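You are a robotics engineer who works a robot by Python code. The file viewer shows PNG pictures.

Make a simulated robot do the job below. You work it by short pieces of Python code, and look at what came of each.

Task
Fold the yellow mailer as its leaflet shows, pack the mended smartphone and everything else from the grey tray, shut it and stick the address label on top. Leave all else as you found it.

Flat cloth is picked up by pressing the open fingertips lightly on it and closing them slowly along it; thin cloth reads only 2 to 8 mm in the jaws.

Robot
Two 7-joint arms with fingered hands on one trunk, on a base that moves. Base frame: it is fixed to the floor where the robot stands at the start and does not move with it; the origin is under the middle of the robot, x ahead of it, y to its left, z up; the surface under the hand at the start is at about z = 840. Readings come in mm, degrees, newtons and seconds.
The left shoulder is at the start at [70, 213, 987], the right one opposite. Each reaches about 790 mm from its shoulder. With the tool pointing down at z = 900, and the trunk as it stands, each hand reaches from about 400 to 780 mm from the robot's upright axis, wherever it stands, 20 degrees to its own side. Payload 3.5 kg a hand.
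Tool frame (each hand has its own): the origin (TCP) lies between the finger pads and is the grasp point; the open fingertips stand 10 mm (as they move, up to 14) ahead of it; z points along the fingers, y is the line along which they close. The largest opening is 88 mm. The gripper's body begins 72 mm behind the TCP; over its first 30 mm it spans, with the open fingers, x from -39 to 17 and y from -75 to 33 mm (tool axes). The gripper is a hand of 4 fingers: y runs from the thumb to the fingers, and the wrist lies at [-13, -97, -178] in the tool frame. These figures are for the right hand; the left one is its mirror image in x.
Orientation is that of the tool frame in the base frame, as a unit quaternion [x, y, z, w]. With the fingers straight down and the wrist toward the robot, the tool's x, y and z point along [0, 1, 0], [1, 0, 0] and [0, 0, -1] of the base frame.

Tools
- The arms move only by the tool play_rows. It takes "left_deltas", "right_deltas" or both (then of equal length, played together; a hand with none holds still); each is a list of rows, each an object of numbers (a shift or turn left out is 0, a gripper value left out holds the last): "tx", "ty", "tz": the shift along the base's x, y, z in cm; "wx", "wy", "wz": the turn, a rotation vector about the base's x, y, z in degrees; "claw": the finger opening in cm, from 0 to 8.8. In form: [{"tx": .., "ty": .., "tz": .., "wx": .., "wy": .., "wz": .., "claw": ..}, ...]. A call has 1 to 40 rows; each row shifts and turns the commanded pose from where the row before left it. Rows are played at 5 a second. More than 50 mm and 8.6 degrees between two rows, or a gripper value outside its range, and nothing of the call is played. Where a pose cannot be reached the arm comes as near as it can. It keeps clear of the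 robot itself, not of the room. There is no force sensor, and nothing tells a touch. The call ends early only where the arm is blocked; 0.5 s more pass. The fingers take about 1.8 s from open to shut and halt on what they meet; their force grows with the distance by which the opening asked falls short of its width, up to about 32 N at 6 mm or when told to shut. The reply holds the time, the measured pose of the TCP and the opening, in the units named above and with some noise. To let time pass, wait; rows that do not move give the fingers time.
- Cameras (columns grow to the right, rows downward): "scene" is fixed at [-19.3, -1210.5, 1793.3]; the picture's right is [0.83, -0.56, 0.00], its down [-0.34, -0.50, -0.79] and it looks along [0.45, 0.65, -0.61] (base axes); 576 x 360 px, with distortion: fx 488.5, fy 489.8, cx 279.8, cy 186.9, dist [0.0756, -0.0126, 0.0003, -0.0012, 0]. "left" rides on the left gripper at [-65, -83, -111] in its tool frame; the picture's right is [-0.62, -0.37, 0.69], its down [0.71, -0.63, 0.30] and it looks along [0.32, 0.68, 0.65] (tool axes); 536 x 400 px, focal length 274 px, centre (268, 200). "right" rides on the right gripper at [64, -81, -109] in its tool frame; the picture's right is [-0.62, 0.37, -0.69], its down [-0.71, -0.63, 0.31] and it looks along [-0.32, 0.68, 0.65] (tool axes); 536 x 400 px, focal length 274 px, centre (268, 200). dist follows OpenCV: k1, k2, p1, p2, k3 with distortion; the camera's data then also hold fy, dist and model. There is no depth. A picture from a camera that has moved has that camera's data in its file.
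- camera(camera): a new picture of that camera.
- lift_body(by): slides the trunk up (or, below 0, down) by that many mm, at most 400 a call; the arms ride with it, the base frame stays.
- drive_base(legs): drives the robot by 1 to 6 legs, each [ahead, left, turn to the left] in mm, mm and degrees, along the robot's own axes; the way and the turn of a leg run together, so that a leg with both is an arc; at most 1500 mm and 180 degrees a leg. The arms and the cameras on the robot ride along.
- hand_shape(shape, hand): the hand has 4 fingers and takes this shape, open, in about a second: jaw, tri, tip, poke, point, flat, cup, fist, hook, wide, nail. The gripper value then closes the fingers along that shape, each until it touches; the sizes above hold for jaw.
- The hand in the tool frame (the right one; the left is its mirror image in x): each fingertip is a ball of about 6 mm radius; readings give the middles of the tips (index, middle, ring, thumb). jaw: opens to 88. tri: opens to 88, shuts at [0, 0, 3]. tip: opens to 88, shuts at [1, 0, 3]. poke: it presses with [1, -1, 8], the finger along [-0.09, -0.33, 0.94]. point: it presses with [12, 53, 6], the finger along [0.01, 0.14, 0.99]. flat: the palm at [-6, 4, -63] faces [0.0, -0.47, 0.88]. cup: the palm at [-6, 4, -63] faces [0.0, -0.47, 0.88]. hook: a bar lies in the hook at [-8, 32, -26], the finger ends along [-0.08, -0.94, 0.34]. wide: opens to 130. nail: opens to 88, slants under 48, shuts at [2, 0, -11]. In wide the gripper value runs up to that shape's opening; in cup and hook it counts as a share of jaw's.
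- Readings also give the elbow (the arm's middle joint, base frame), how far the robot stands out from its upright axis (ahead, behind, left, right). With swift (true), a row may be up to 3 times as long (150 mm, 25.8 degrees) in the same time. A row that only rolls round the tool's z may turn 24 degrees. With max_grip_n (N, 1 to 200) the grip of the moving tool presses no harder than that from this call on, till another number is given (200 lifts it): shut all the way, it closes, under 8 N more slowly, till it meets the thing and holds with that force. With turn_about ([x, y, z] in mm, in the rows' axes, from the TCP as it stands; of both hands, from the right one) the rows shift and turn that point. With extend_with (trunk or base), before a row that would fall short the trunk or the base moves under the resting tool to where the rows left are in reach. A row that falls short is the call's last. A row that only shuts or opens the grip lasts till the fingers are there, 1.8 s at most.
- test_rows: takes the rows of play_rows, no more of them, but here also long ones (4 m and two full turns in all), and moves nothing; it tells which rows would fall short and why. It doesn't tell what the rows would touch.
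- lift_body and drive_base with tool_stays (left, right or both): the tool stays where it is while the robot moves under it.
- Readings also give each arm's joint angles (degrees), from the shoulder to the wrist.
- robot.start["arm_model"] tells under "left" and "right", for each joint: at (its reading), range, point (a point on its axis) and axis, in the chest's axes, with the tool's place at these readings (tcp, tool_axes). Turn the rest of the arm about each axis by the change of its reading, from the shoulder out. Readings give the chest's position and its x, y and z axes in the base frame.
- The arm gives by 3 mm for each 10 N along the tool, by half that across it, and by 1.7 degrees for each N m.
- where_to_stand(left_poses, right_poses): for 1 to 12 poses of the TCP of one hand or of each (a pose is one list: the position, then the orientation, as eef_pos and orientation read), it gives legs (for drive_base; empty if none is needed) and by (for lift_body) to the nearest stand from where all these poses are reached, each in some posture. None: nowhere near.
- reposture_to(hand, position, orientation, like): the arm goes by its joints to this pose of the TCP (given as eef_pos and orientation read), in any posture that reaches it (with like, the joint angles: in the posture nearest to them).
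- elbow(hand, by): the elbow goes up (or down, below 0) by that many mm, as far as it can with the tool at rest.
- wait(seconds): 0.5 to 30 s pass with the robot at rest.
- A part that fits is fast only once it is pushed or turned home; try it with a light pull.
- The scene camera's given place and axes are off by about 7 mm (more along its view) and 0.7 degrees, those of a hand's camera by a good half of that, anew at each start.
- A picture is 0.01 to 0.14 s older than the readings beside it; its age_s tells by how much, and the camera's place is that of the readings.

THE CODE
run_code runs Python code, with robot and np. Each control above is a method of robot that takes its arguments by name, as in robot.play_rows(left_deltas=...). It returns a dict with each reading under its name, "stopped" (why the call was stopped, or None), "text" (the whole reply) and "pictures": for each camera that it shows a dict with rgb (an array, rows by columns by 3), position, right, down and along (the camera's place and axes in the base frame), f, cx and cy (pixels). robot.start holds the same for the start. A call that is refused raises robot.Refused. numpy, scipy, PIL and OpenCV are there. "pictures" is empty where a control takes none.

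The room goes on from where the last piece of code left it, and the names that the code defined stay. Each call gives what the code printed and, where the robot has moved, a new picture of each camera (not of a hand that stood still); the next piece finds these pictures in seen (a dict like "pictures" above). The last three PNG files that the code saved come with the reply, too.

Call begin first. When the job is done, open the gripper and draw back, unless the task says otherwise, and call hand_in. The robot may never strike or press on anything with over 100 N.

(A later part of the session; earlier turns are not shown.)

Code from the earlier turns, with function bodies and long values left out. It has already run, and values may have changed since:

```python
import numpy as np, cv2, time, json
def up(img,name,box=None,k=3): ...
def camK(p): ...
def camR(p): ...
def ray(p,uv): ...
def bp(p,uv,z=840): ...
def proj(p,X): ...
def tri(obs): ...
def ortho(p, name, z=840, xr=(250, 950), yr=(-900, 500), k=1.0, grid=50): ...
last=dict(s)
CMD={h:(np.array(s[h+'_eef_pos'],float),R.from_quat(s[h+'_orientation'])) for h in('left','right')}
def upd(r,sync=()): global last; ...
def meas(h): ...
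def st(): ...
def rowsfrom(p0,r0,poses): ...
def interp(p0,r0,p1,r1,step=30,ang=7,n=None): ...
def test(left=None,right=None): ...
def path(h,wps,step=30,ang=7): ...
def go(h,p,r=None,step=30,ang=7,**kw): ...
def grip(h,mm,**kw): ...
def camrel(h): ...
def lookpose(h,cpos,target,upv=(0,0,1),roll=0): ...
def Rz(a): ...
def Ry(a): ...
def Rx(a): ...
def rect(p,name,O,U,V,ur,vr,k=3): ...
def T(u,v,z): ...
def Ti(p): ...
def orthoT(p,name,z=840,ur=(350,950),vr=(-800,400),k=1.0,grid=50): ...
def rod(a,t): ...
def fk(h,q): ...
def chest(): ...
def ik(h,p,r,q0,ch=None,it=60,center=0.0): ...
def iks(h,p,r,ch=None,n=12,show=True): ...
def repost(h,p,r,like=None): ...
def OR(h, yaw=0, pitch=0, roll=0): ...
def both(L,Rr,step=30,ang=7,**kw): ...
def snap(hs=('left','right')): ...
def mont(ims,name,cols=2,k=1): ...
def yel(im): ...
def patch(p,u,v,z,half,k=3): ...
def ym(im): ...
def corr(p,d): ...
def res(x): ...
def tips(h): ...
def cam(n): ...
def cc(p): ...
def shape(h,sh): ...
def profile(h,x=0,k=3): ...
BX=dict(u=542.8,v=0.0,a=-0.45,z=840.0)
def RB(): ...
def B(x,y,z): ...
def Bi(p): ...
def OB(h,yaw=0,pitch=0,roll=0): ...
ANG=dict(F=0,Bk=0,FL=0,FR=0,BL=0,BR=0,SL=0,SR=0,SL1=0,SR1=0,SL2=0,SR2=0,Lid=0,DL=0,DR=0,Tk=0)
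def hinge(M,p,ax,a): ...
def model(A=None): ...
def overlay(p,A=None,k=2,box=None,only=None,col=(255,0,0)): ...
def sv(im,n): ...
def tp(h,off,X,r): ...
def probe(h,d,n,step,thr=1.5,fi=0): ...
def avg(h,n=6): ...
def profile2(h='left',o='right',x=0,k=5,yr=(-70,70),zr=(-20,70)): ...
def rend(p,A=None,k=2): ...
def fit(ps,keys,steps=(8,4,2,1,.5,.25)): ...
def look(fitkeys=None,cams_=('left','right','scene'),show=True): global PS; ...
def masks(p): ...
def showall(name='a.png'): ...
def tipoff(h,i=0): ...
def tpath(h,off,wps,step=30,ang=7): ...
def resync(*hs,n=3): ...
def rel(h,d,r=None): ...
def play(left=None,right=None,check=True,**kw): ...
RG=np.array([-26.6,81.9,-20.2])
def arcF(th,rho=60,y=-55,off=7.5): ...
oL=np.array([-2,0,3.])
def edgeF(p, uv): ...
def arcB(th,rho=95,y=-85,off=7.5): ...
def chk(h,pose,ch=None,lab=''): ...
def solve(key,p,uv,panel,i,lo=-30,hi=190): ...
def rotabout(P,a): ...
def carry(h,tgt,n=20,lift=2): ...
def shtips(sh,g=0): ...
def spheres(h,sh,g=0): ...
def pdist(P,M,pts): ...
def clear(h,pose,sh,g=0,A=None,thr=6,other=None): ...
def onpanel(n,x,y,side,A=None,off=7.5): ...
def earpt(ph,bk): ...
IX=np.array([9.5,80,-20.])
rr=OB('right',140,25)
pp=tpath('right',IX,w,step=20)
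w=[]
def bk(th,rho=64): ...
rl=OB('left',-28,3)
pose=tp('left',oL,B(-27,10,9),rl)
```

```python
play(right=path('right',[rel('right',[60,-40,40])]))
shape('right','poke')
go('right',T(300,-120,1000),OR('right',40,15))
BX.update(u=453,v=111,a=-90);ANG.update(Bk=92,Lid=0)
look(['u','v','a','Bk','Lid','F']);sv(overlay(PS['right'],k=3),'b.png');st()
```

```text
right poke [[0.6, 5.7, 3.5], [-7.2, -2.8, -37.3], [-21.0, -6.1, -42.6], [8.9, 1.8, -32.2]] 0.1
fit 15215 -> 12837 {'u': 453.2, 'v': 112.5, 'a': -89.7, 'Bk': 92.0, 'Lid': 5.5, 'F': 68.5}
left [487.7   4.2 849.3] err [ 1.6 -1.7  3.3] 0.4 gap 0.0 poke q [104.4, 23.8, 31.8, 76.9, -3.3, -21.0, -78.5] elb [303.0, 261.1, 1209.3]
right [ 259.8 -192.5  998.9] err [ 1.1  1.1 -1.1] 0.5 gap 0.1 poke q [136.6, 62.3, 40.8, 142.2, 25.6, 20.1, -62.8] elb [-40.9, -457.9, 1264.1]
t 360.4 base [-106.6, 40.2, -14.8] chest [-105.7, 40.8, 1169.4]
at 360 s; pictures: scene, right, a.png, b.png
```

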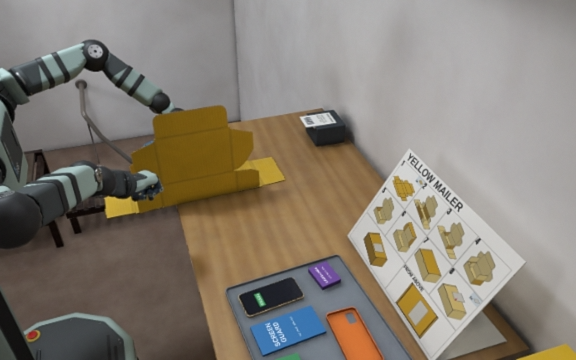

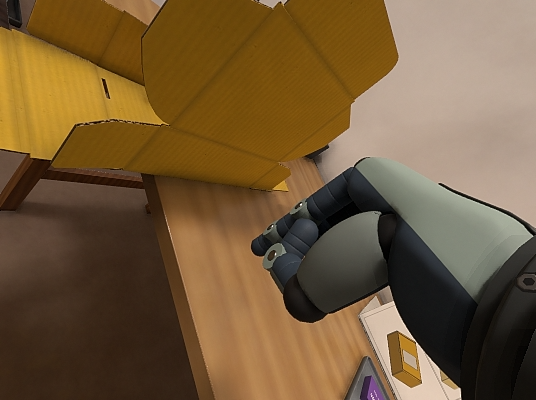

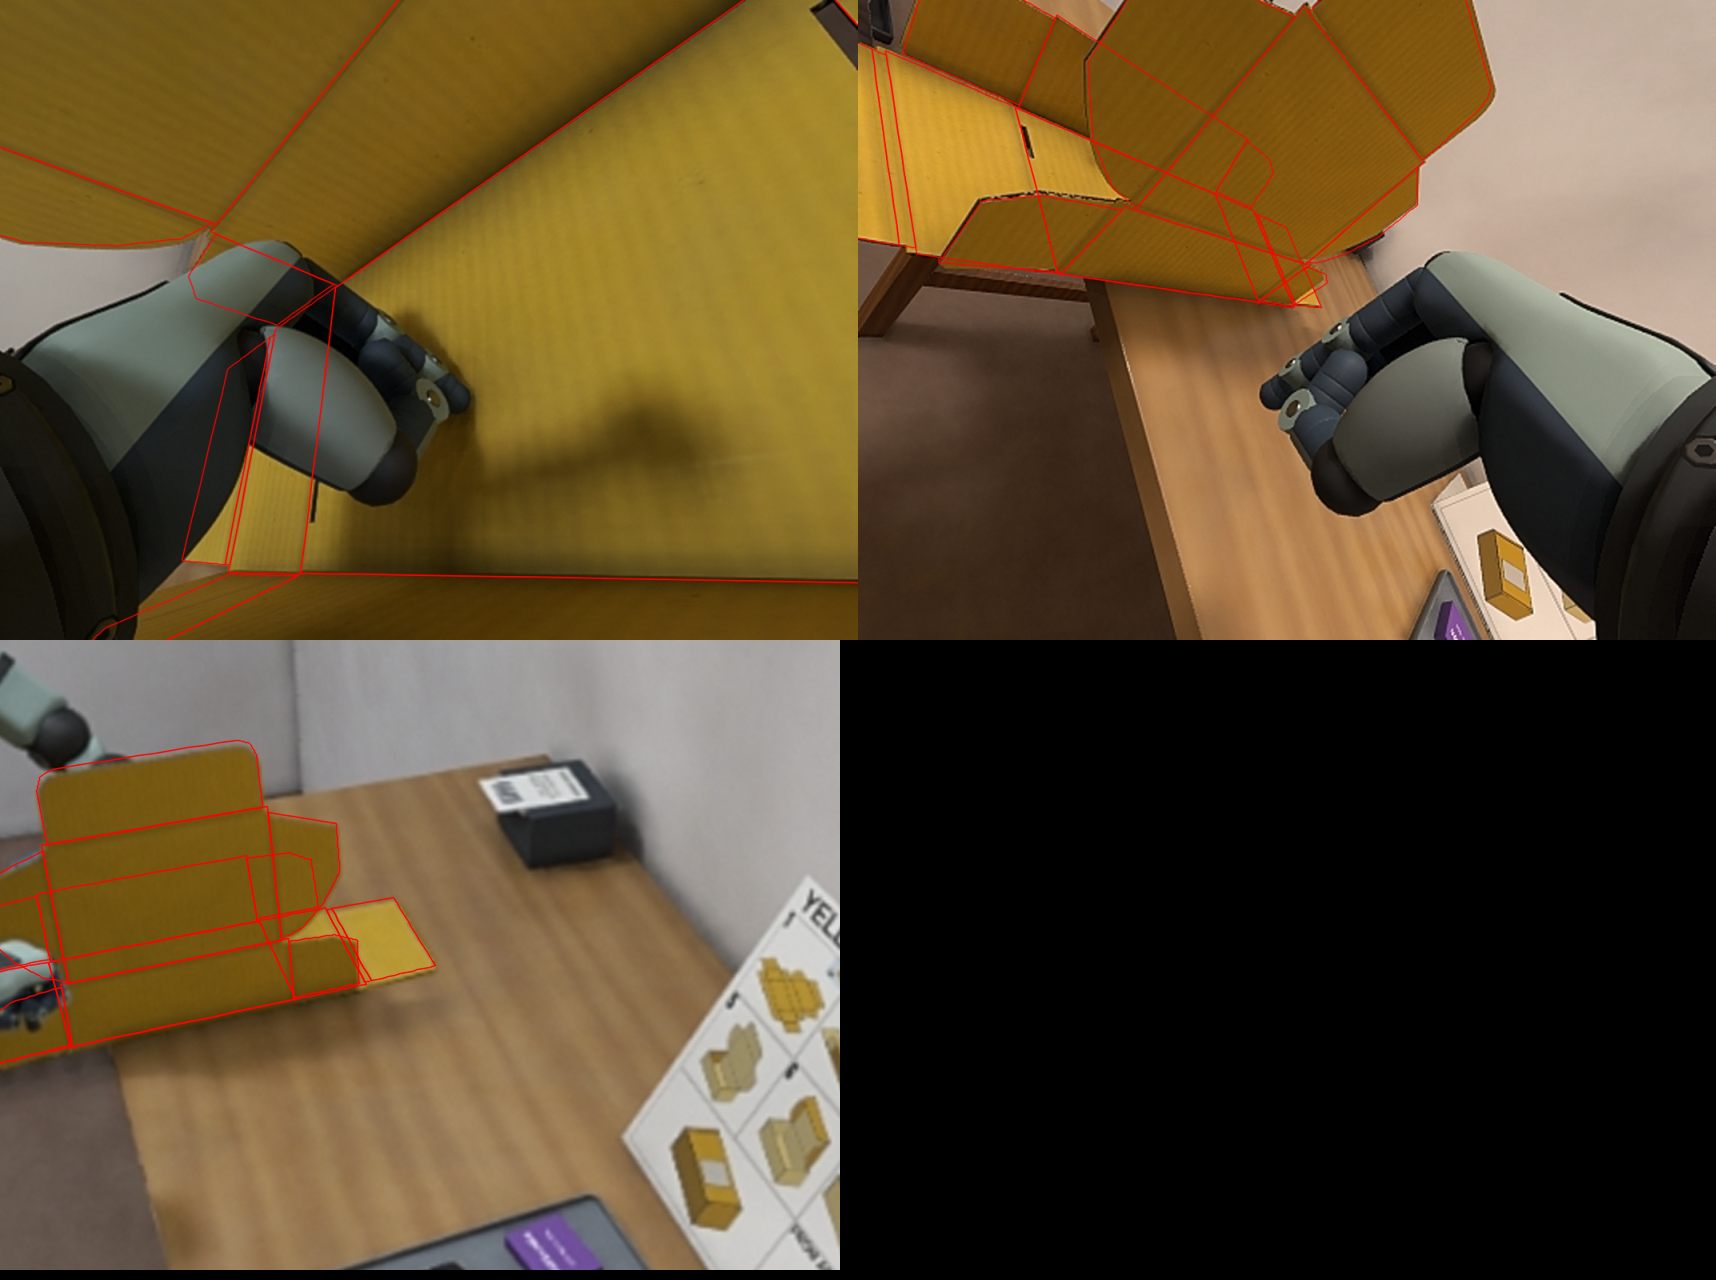

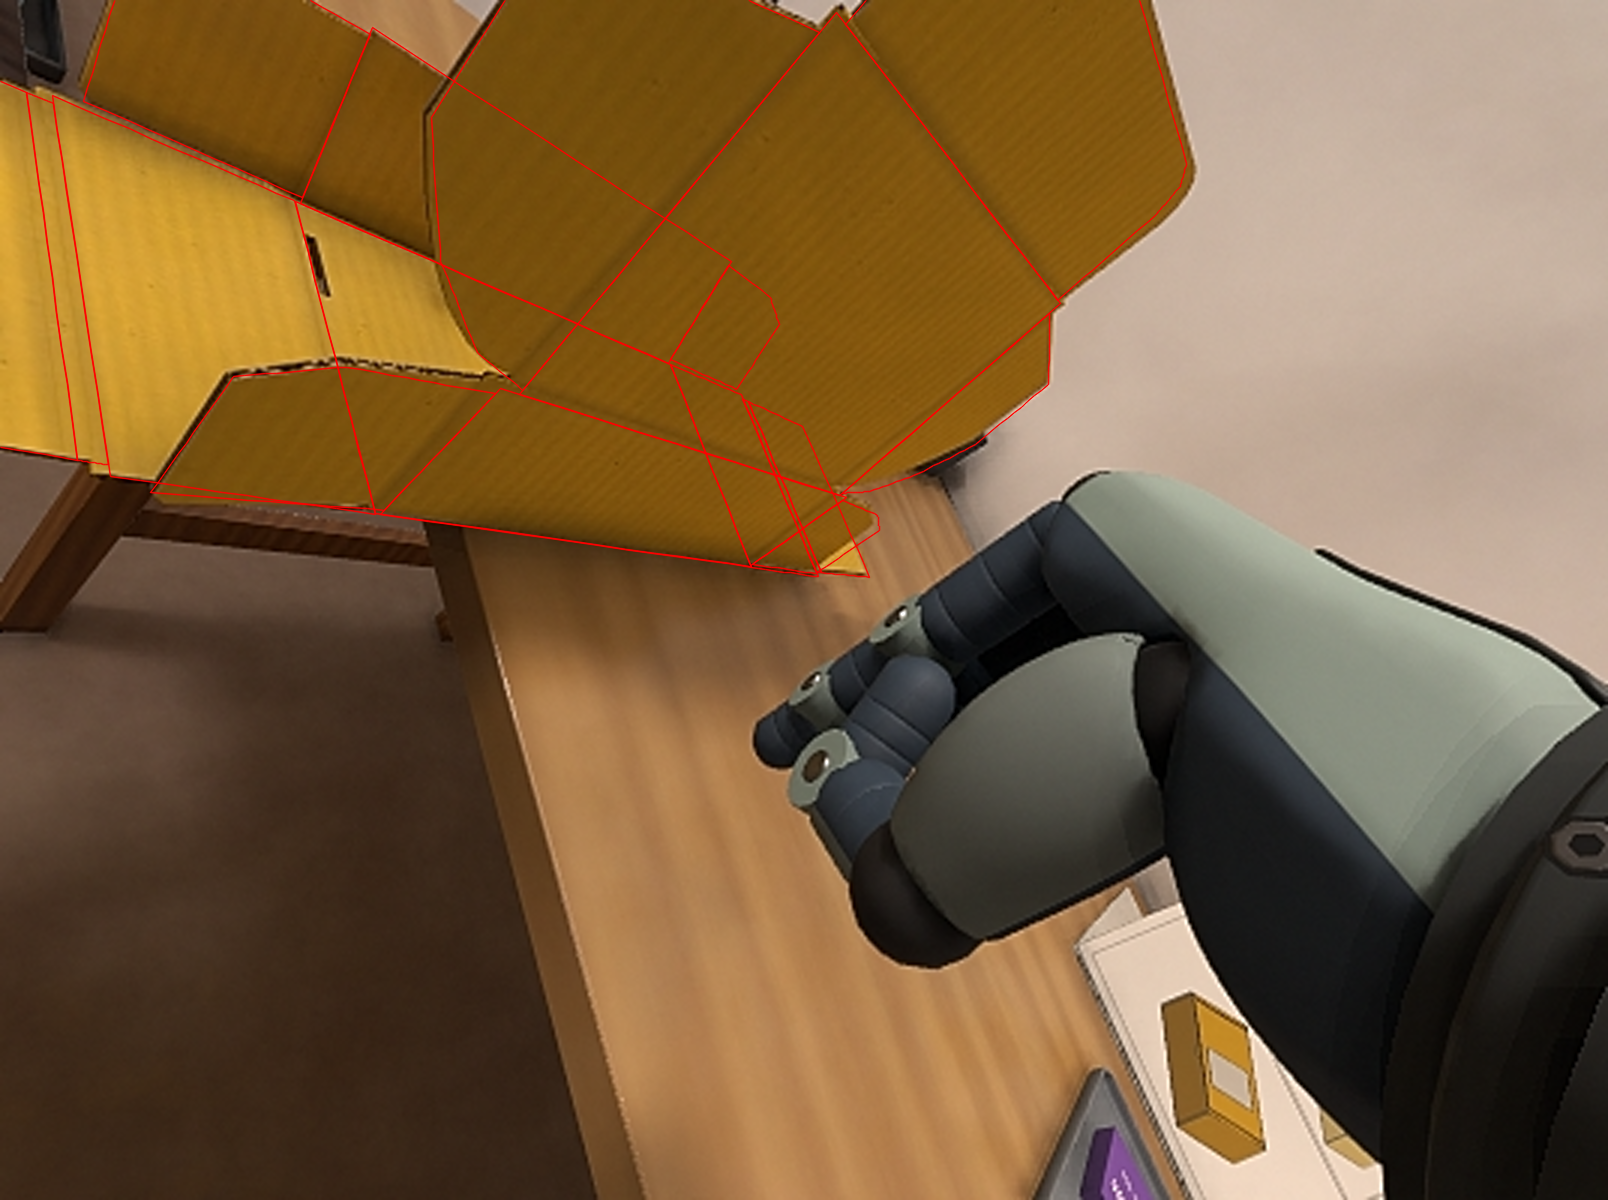

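```python
play(left=path('left',[rel('left',[4,0,25]),rel('left',[4,0,70]),rel('left',[-40,0,135])],step=15))
shape('left','jaw');grip('left',55)
go('left',B(-100,-20,130),OB('left',0,12));resync('left','right',n=2)
look(['u','v','a','Bk','Lid','F']);st()
```

```text
left jaw [[-5.1, 48.8, 2.8], [8.5, 44.0, 3.8], [22.7, 45.9, 0.9], [-1.2, -48.5, 1.8]] 80.6
resync left [ 2.1  1.2 -1.1] 0.16
resync right [ 2.5  1.3 -0.8] 0.44
fit 14664 -> 13631 {'u': 452.2, 'v': 110.8, 'a': -89.7, 'Bk': 92.0, 'Lid': 5.0, 'F': 66.0}
left [475.1  94.4 968.9] err [0.  0.1 0. ] 0.0 gap 54.0 jaw q [116.7, 37.1, 28.5, 74.1, -10.7, -59.0, -95.9] elb [279.8, 335.2, 1251.6]
right [ 261.3 -192.3  999.2] err [0.1 0.  0. ] 0.0 gap 0.1 poke q [136.6, 62.1, 40.9, 142.2, 25.6, 20.1, -62.6] elb [-39.2, -457.0, 1263.3]
t 368.4 base [-106.5, 40.2, -14.8] chest [-105.1, 41.5, 1168.5]
at 368 s; pictures: scene, left, a.png
```

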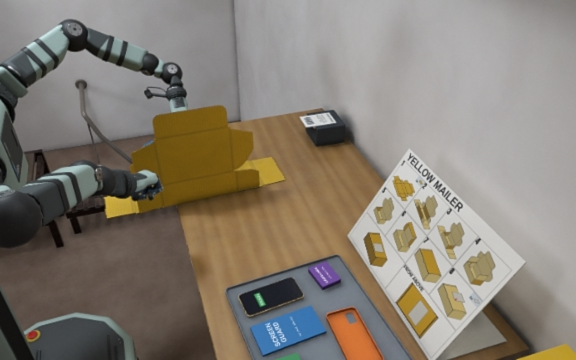

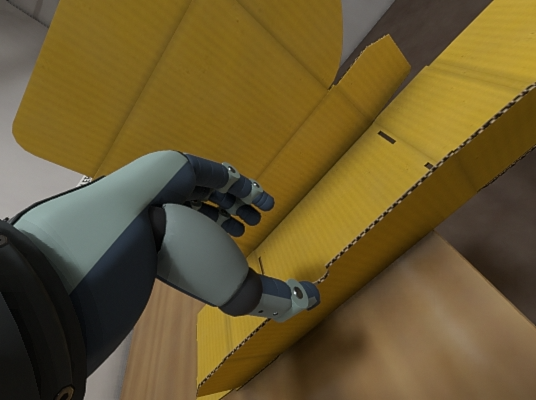

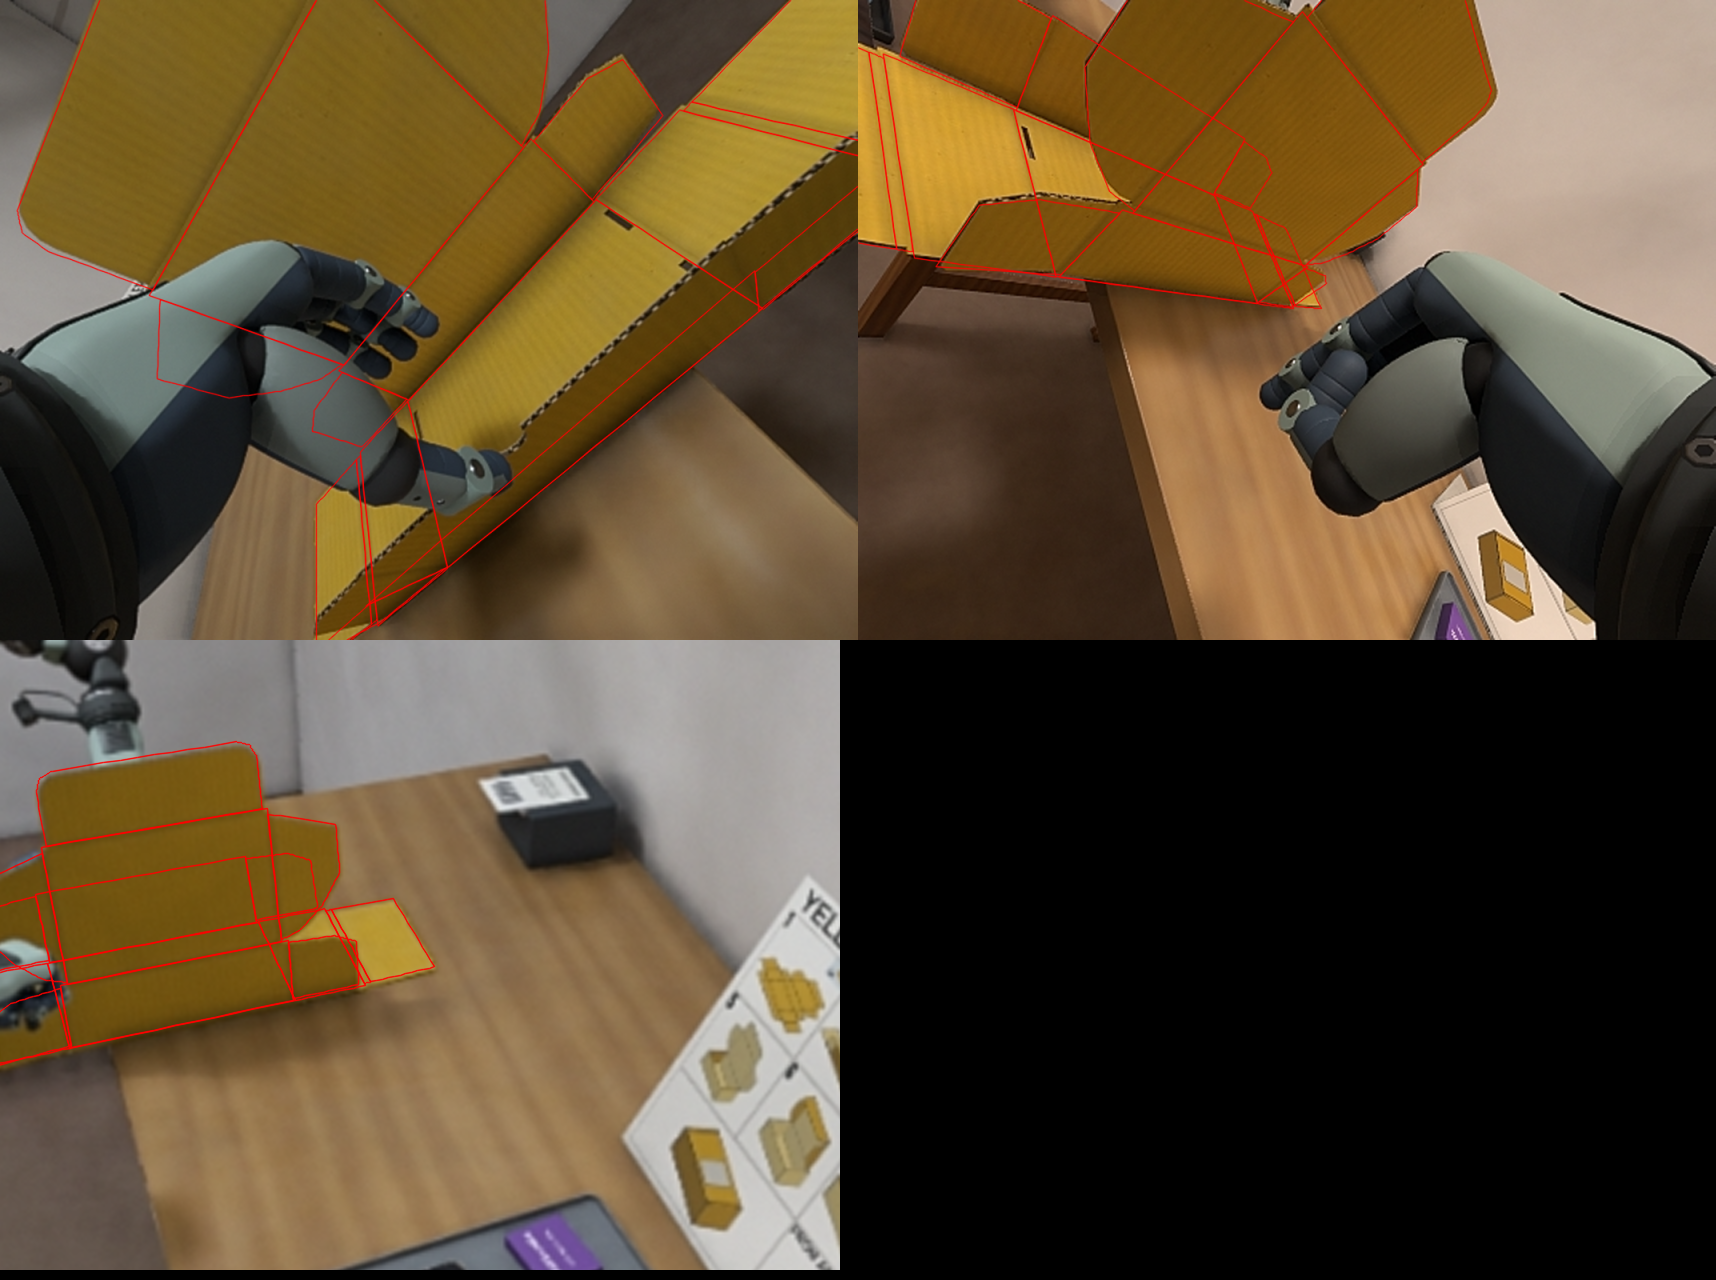

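```python
print(solve('F',PS['left'],(620/1.6,330/1.6),'F',1,50,120),solve('F',PS['left'],(440/1.6,510/1.6),'F',1,50,120),solve('F',PS['left'],(700/1.6,262/1.6),'F',1,50,120))
ANG['F']=solve('F',PS['left'],(620/1.6,330/1.6),'F',1,50,120)[1]
sv(overlay(PS['left'],k=3),'a.png');sv(overlay(PS['right'],k=3),'b.png')
```

```text
(np.float64(0.5), np.float64(78.5)) (np.float64(0.4), np.float64(74.0)) (np.float64(0.4), np.float64(77.0))
at 368 s; pictures: a.png, b.png
```

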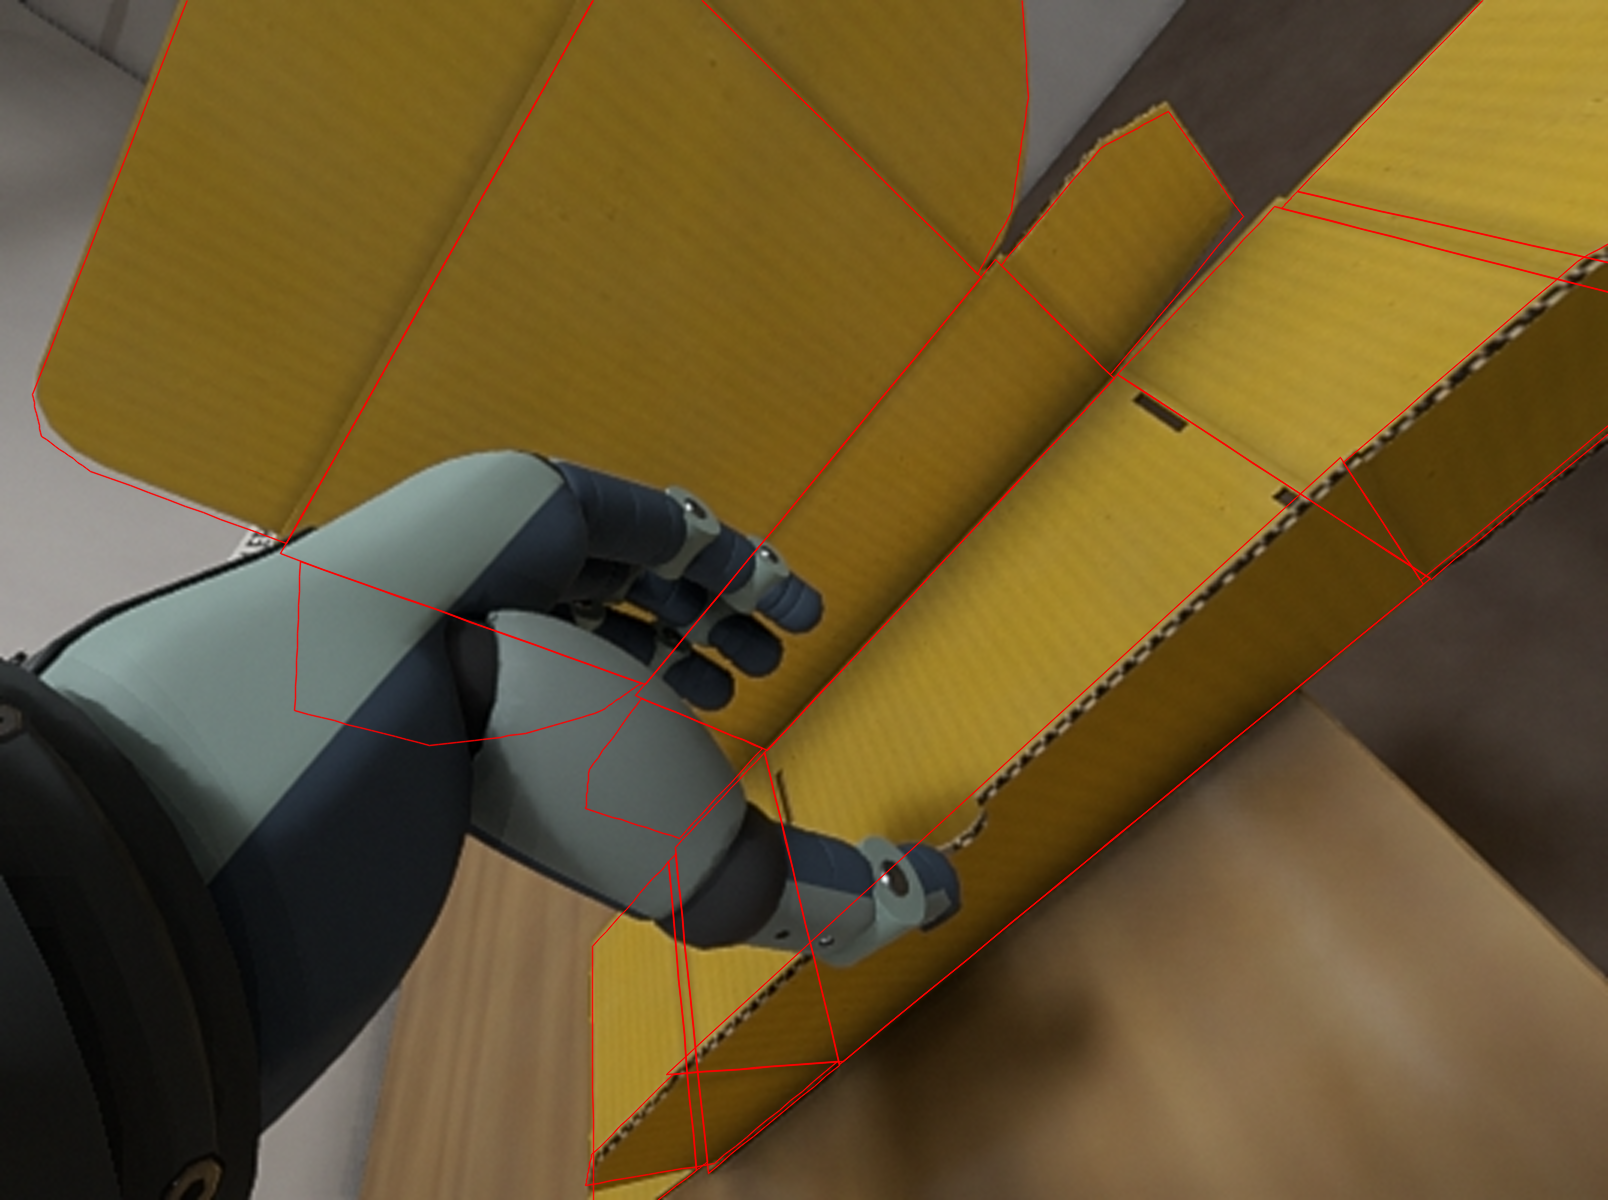

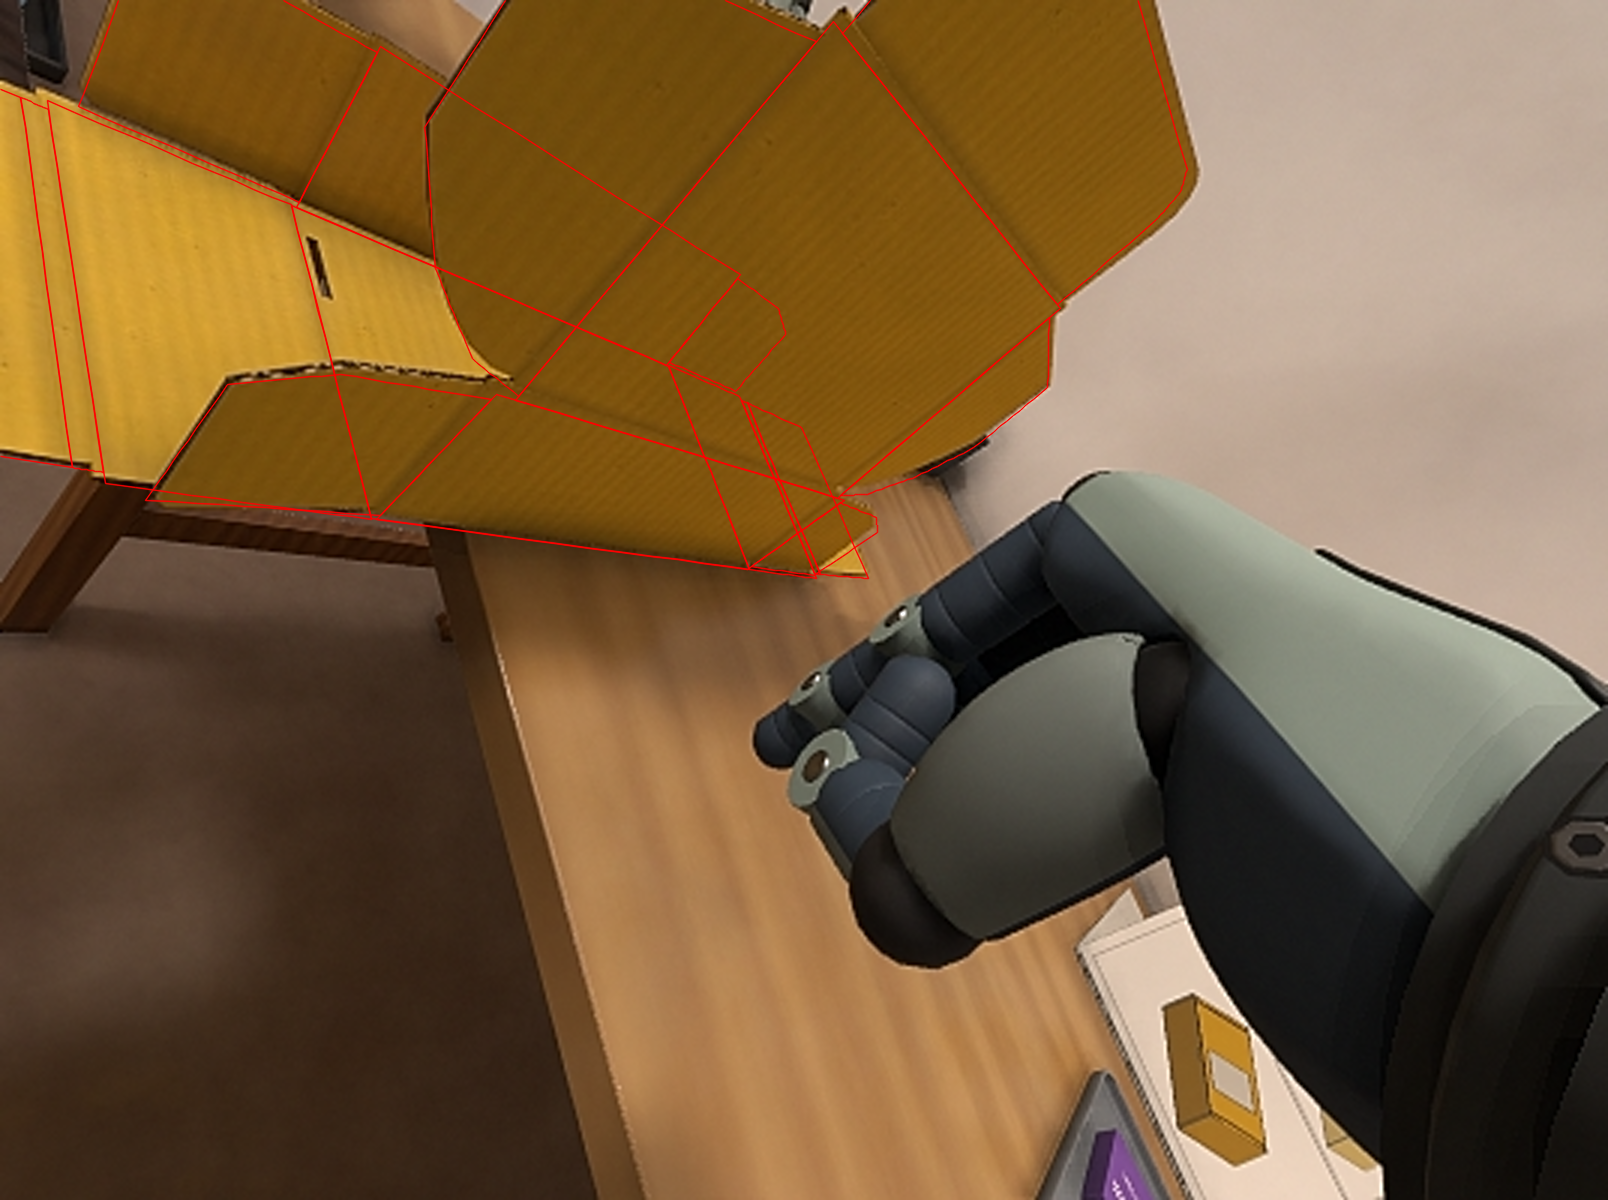

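```python
ANG.update(F=76,Bk=95,Lid=1.5);BX['z']=840.5
go('right',T(330,-340,1020),OR('right',60,0))
rl=OB('left',0,11)
go('left',B(-91.5,-20,56),rl,step=15)
grip('left',0,max_grip_n=25);upd(robot.wait(seconds=.5));print(last['left_finger_gap'],last['left_fingertips'])
carry('left',dict(u=480,v=60,a=-50),n=14,lift=0.5)
look(['u','v','a'],show=False)
carry('left',dict(u=470,v=20,a=-20),n=12,lift=0.5)
look(['u','v','a']);st()
```

```text
0.0 [[-6.3, 2.0, 2.5], [8.8, 1.6, 1.8], [23.1, 0.8, 0.4], [-1.9, -7.9, 2.4]]
fit 21158 -> 16860 {'u': 477.5, 'v': 68.0, 'a': -47.0}
fit 20327 -> 19088 {'u': 468.5, 'v': 18.0, 'a': -18.9}
left [378.1 -69.5 896.6] err [-0.8 -0.4  0.1] 0.2 gap 0.0 jaw q [112.8, 16.0, 47.0, 116.0, 29.4, 39.4, -25.8] elb [293.6, 216.7, 1262.5]
right [ 230.9 -414.8 1019.4] err [ 0.1 -1.  -0.6] 0.3 gap 0.1 poke q [153.1, 72.1, 30.1, 101.0, 54.0, -35.9, -114.4] elb [-99.2, -468.1, 1248.8]
t 381.5 base [-106.5, 40.2, -14.8] chest [-105.3, 40.4, 1169.5]
at 382 s; pictures: scene, right, left, a.png
```

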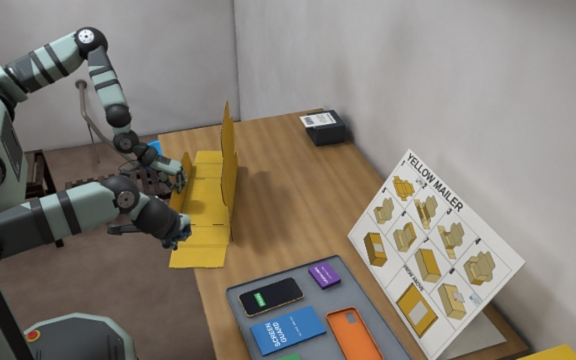

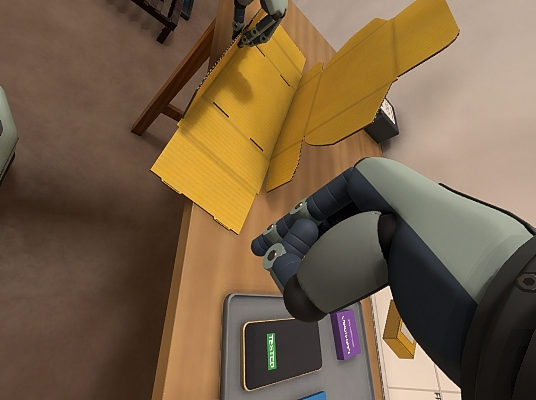

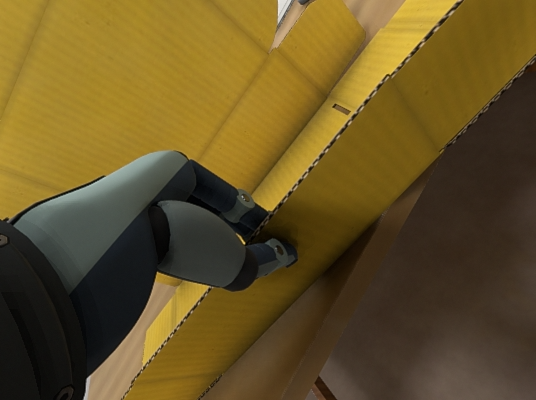

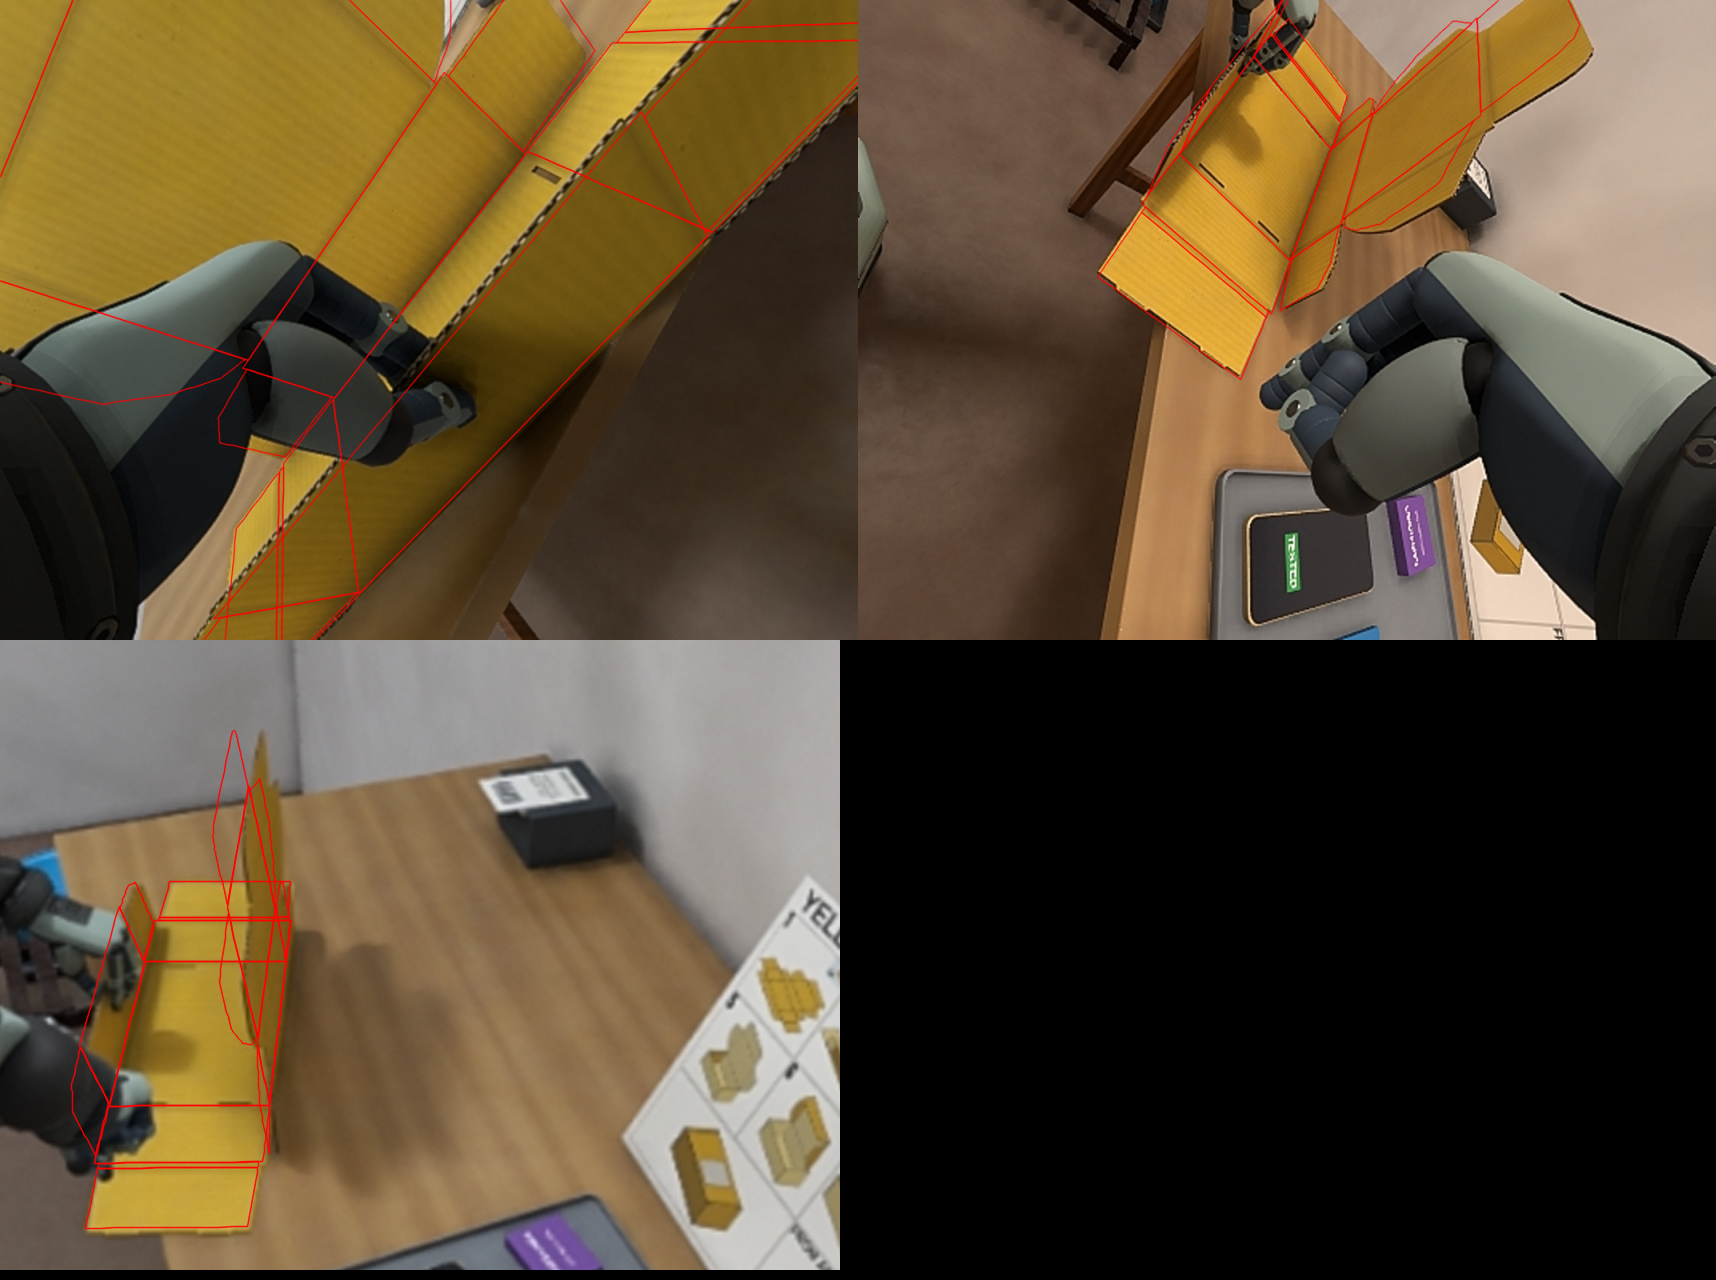

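```python
ANG.update(Bk=91,BR=-8)
carry('left',dict(u=445,v=5,a=0),n=10,lift=0.5)
r=robot.drive_base(legs=[[-55,-10,0]],tool_stays='left'); upd(r,('right',))
look(['u','v','a'],show=False)
carry('left',dict(u=425,v=0,a=0),n=5,lift=0.3)
grip('left',50);go('left',CMD['left'][0]+[0,0,70])
shape('left','poke')
both([(T(400,200,1000),OR('left',75,0))],[(T(400,-200,1000),OR('right',75,0))]);resync('left','right',n=2)
look(['u','v','a','Bk','F']);st()
```

```text
fit 17318 -> 15822 {'u': 443.5, 'v': 1.0, 'a': -0.6}
left poke [[-0.8, 6.4, 3.9], [8.9, -3.1, -35.4], [21.4, -6.6, -43.6], [-9.3, 0.1, -32.1]] 0.1
resync left [ 1.3 -1.3 -1. ] 0.28
resync right [-0.5 -1.   1. ] 0.35
fit 24447 -> 12630 {'u': 428.0, 'v': 7.0, 'a': 0.5, 'Bk': 90.0, 'F': 80.0}
left [439.4  88.4 998.9] err [ 0.   0.  -0.1] 0.0 gap 0.1 poke q [121.9, 36.4, 41.8, 78.4, 24.0, -45.7, -99.9] elb [218.1, 330.7, 1279.7]
right [ 334.1 -297.7 1001. ] err [0. 0. 0.] 0.0 gap 0.1 poke q [121.2, 37.5, 43.8, 77.2, 27.5, -46.6, -102.6] elb [25.3, -393.5, 1276.2]
t 396.1 base [-161.0, 47.6, -14.9] chest [-159.9, 44.6, 1168.5]
at 396 s; pictures: scene, right, left, a.png
```

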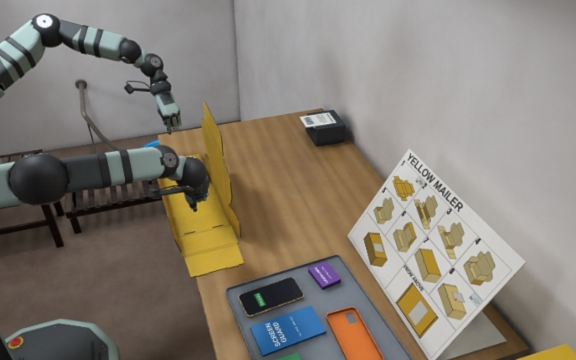

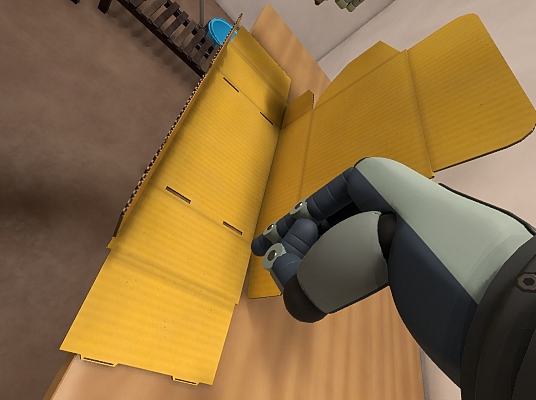

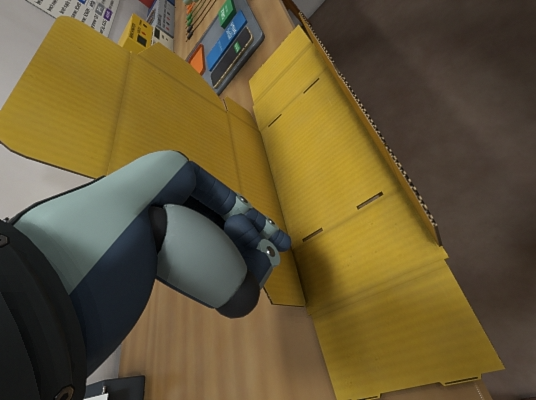

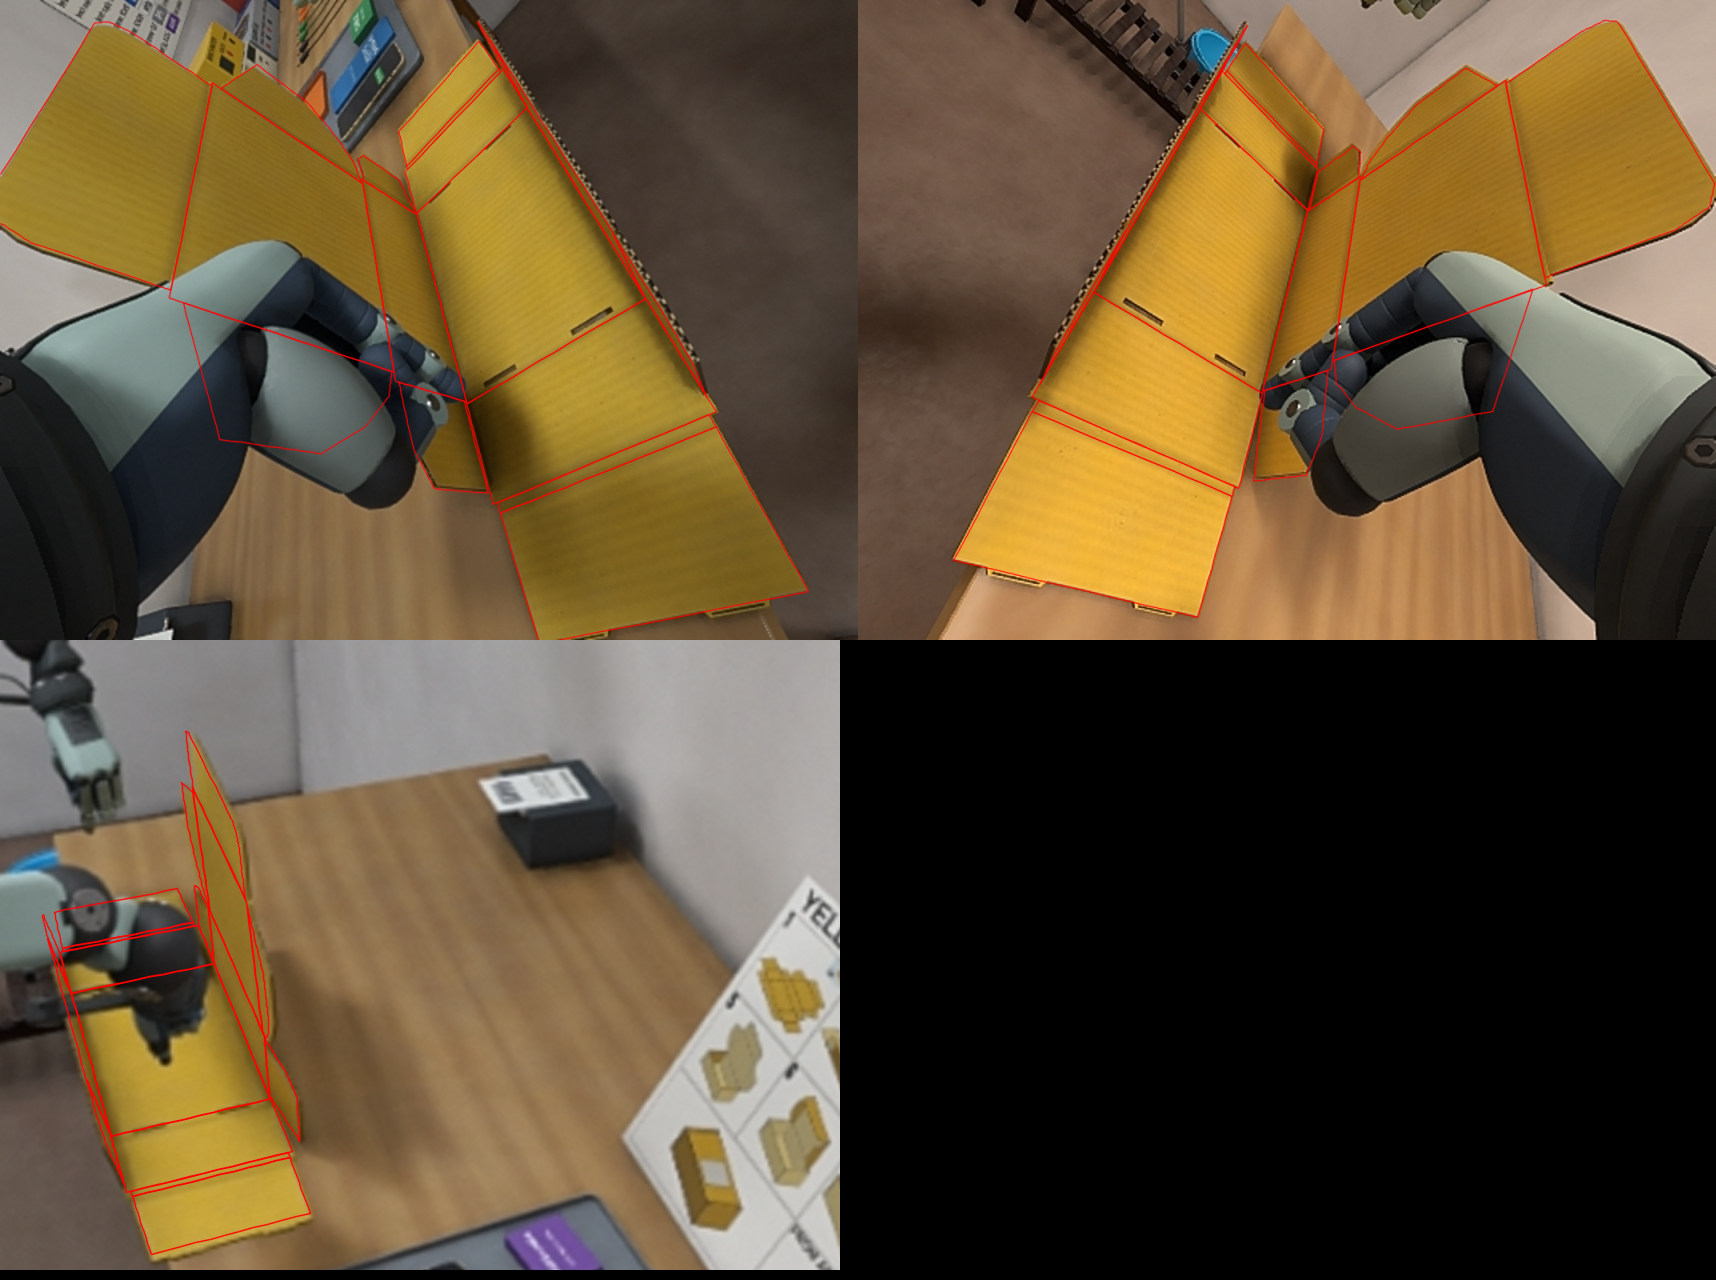

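```python
ANG['F']=77
rl=OB('left',60,3);rr=OB('right',38,10)
pose=tp('left',oL,B(24,-22,9),rl);print(clear('left',pose,'poke',A=dict(F=134)))
p2=tp('right',RG,arcF(134,rho=60,y=-32),rr);print(clear('right',p2,'flat',A=dict(F=134),other=('left',pose,'poke')))
go('right',T(290,-230,990),OR('right',45,5));shape('right','flat')
play(left=tpath('left',oL,[(B(15,20,130),rl),(B(24,-22,100),rl),(B(24,-22,16),rl)]))
play(left=tpath('left',oL,[(B(24,-22,3),rl)],step=4))
play(right=tpath('right',RG,[(B(-130,-60,80),rr),(arcF(62,rho=60,y=-32),rr)]))
play(right=[tp('right',RG,arcF(t,rho=60,y=-32),rr) for t in list(range(70,131,8))+[134]])
upd(robot.wait(seconds=1.5))
ANG['F']=132;look();showall('b.png')
play(right=[tp('right',RG,arcF(t,rho=60,y=-32),rr) for t in range(125,55,-10)])
play(left=tpath('left',oL,[(B(20,-22,25),rl),(B(10,10,120),rl)]))
both([(T(410,200,1000),OR('left',75,0))],[(T(270,-200,990),OR('right',45,5))])
shape('right','poke');go('right',T(410,-200,1000),OR('right',75,0));resync('left','right',n=2)
ANG['F']=88;look(['u','v','a','Bk','F'])
```

```text
{'base:tip0': 0, 'table:tip0': 4}
{'F:tip1': 2, 'F:tip2': 0}
right flat [[9.1, 78.6, -17.7], [-8.8, 86.3, -13.9], [-27.5, 76.9, -15.2], [36.1, 44.8, -38.4]] 80.8
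right poke [[1.1, 5.7, 3.8], [-6.9, -2.5, -37.4], [-21.4, -6.0, -42.2], [9.0, 2.2, -33.6]] 0.0
resync left [-2.8  0.2  0.7] 0.38
resync right [ 2.9  0.2 -1.1] 0.36
fit 33533 -> 15296 {'u': 440.5, 'v': 6.0, 'a': 2.0, 'Bk': 90.0, 'F': 90.0}
at 419 s; pictures: scene, right, left, b.png, a.png
```

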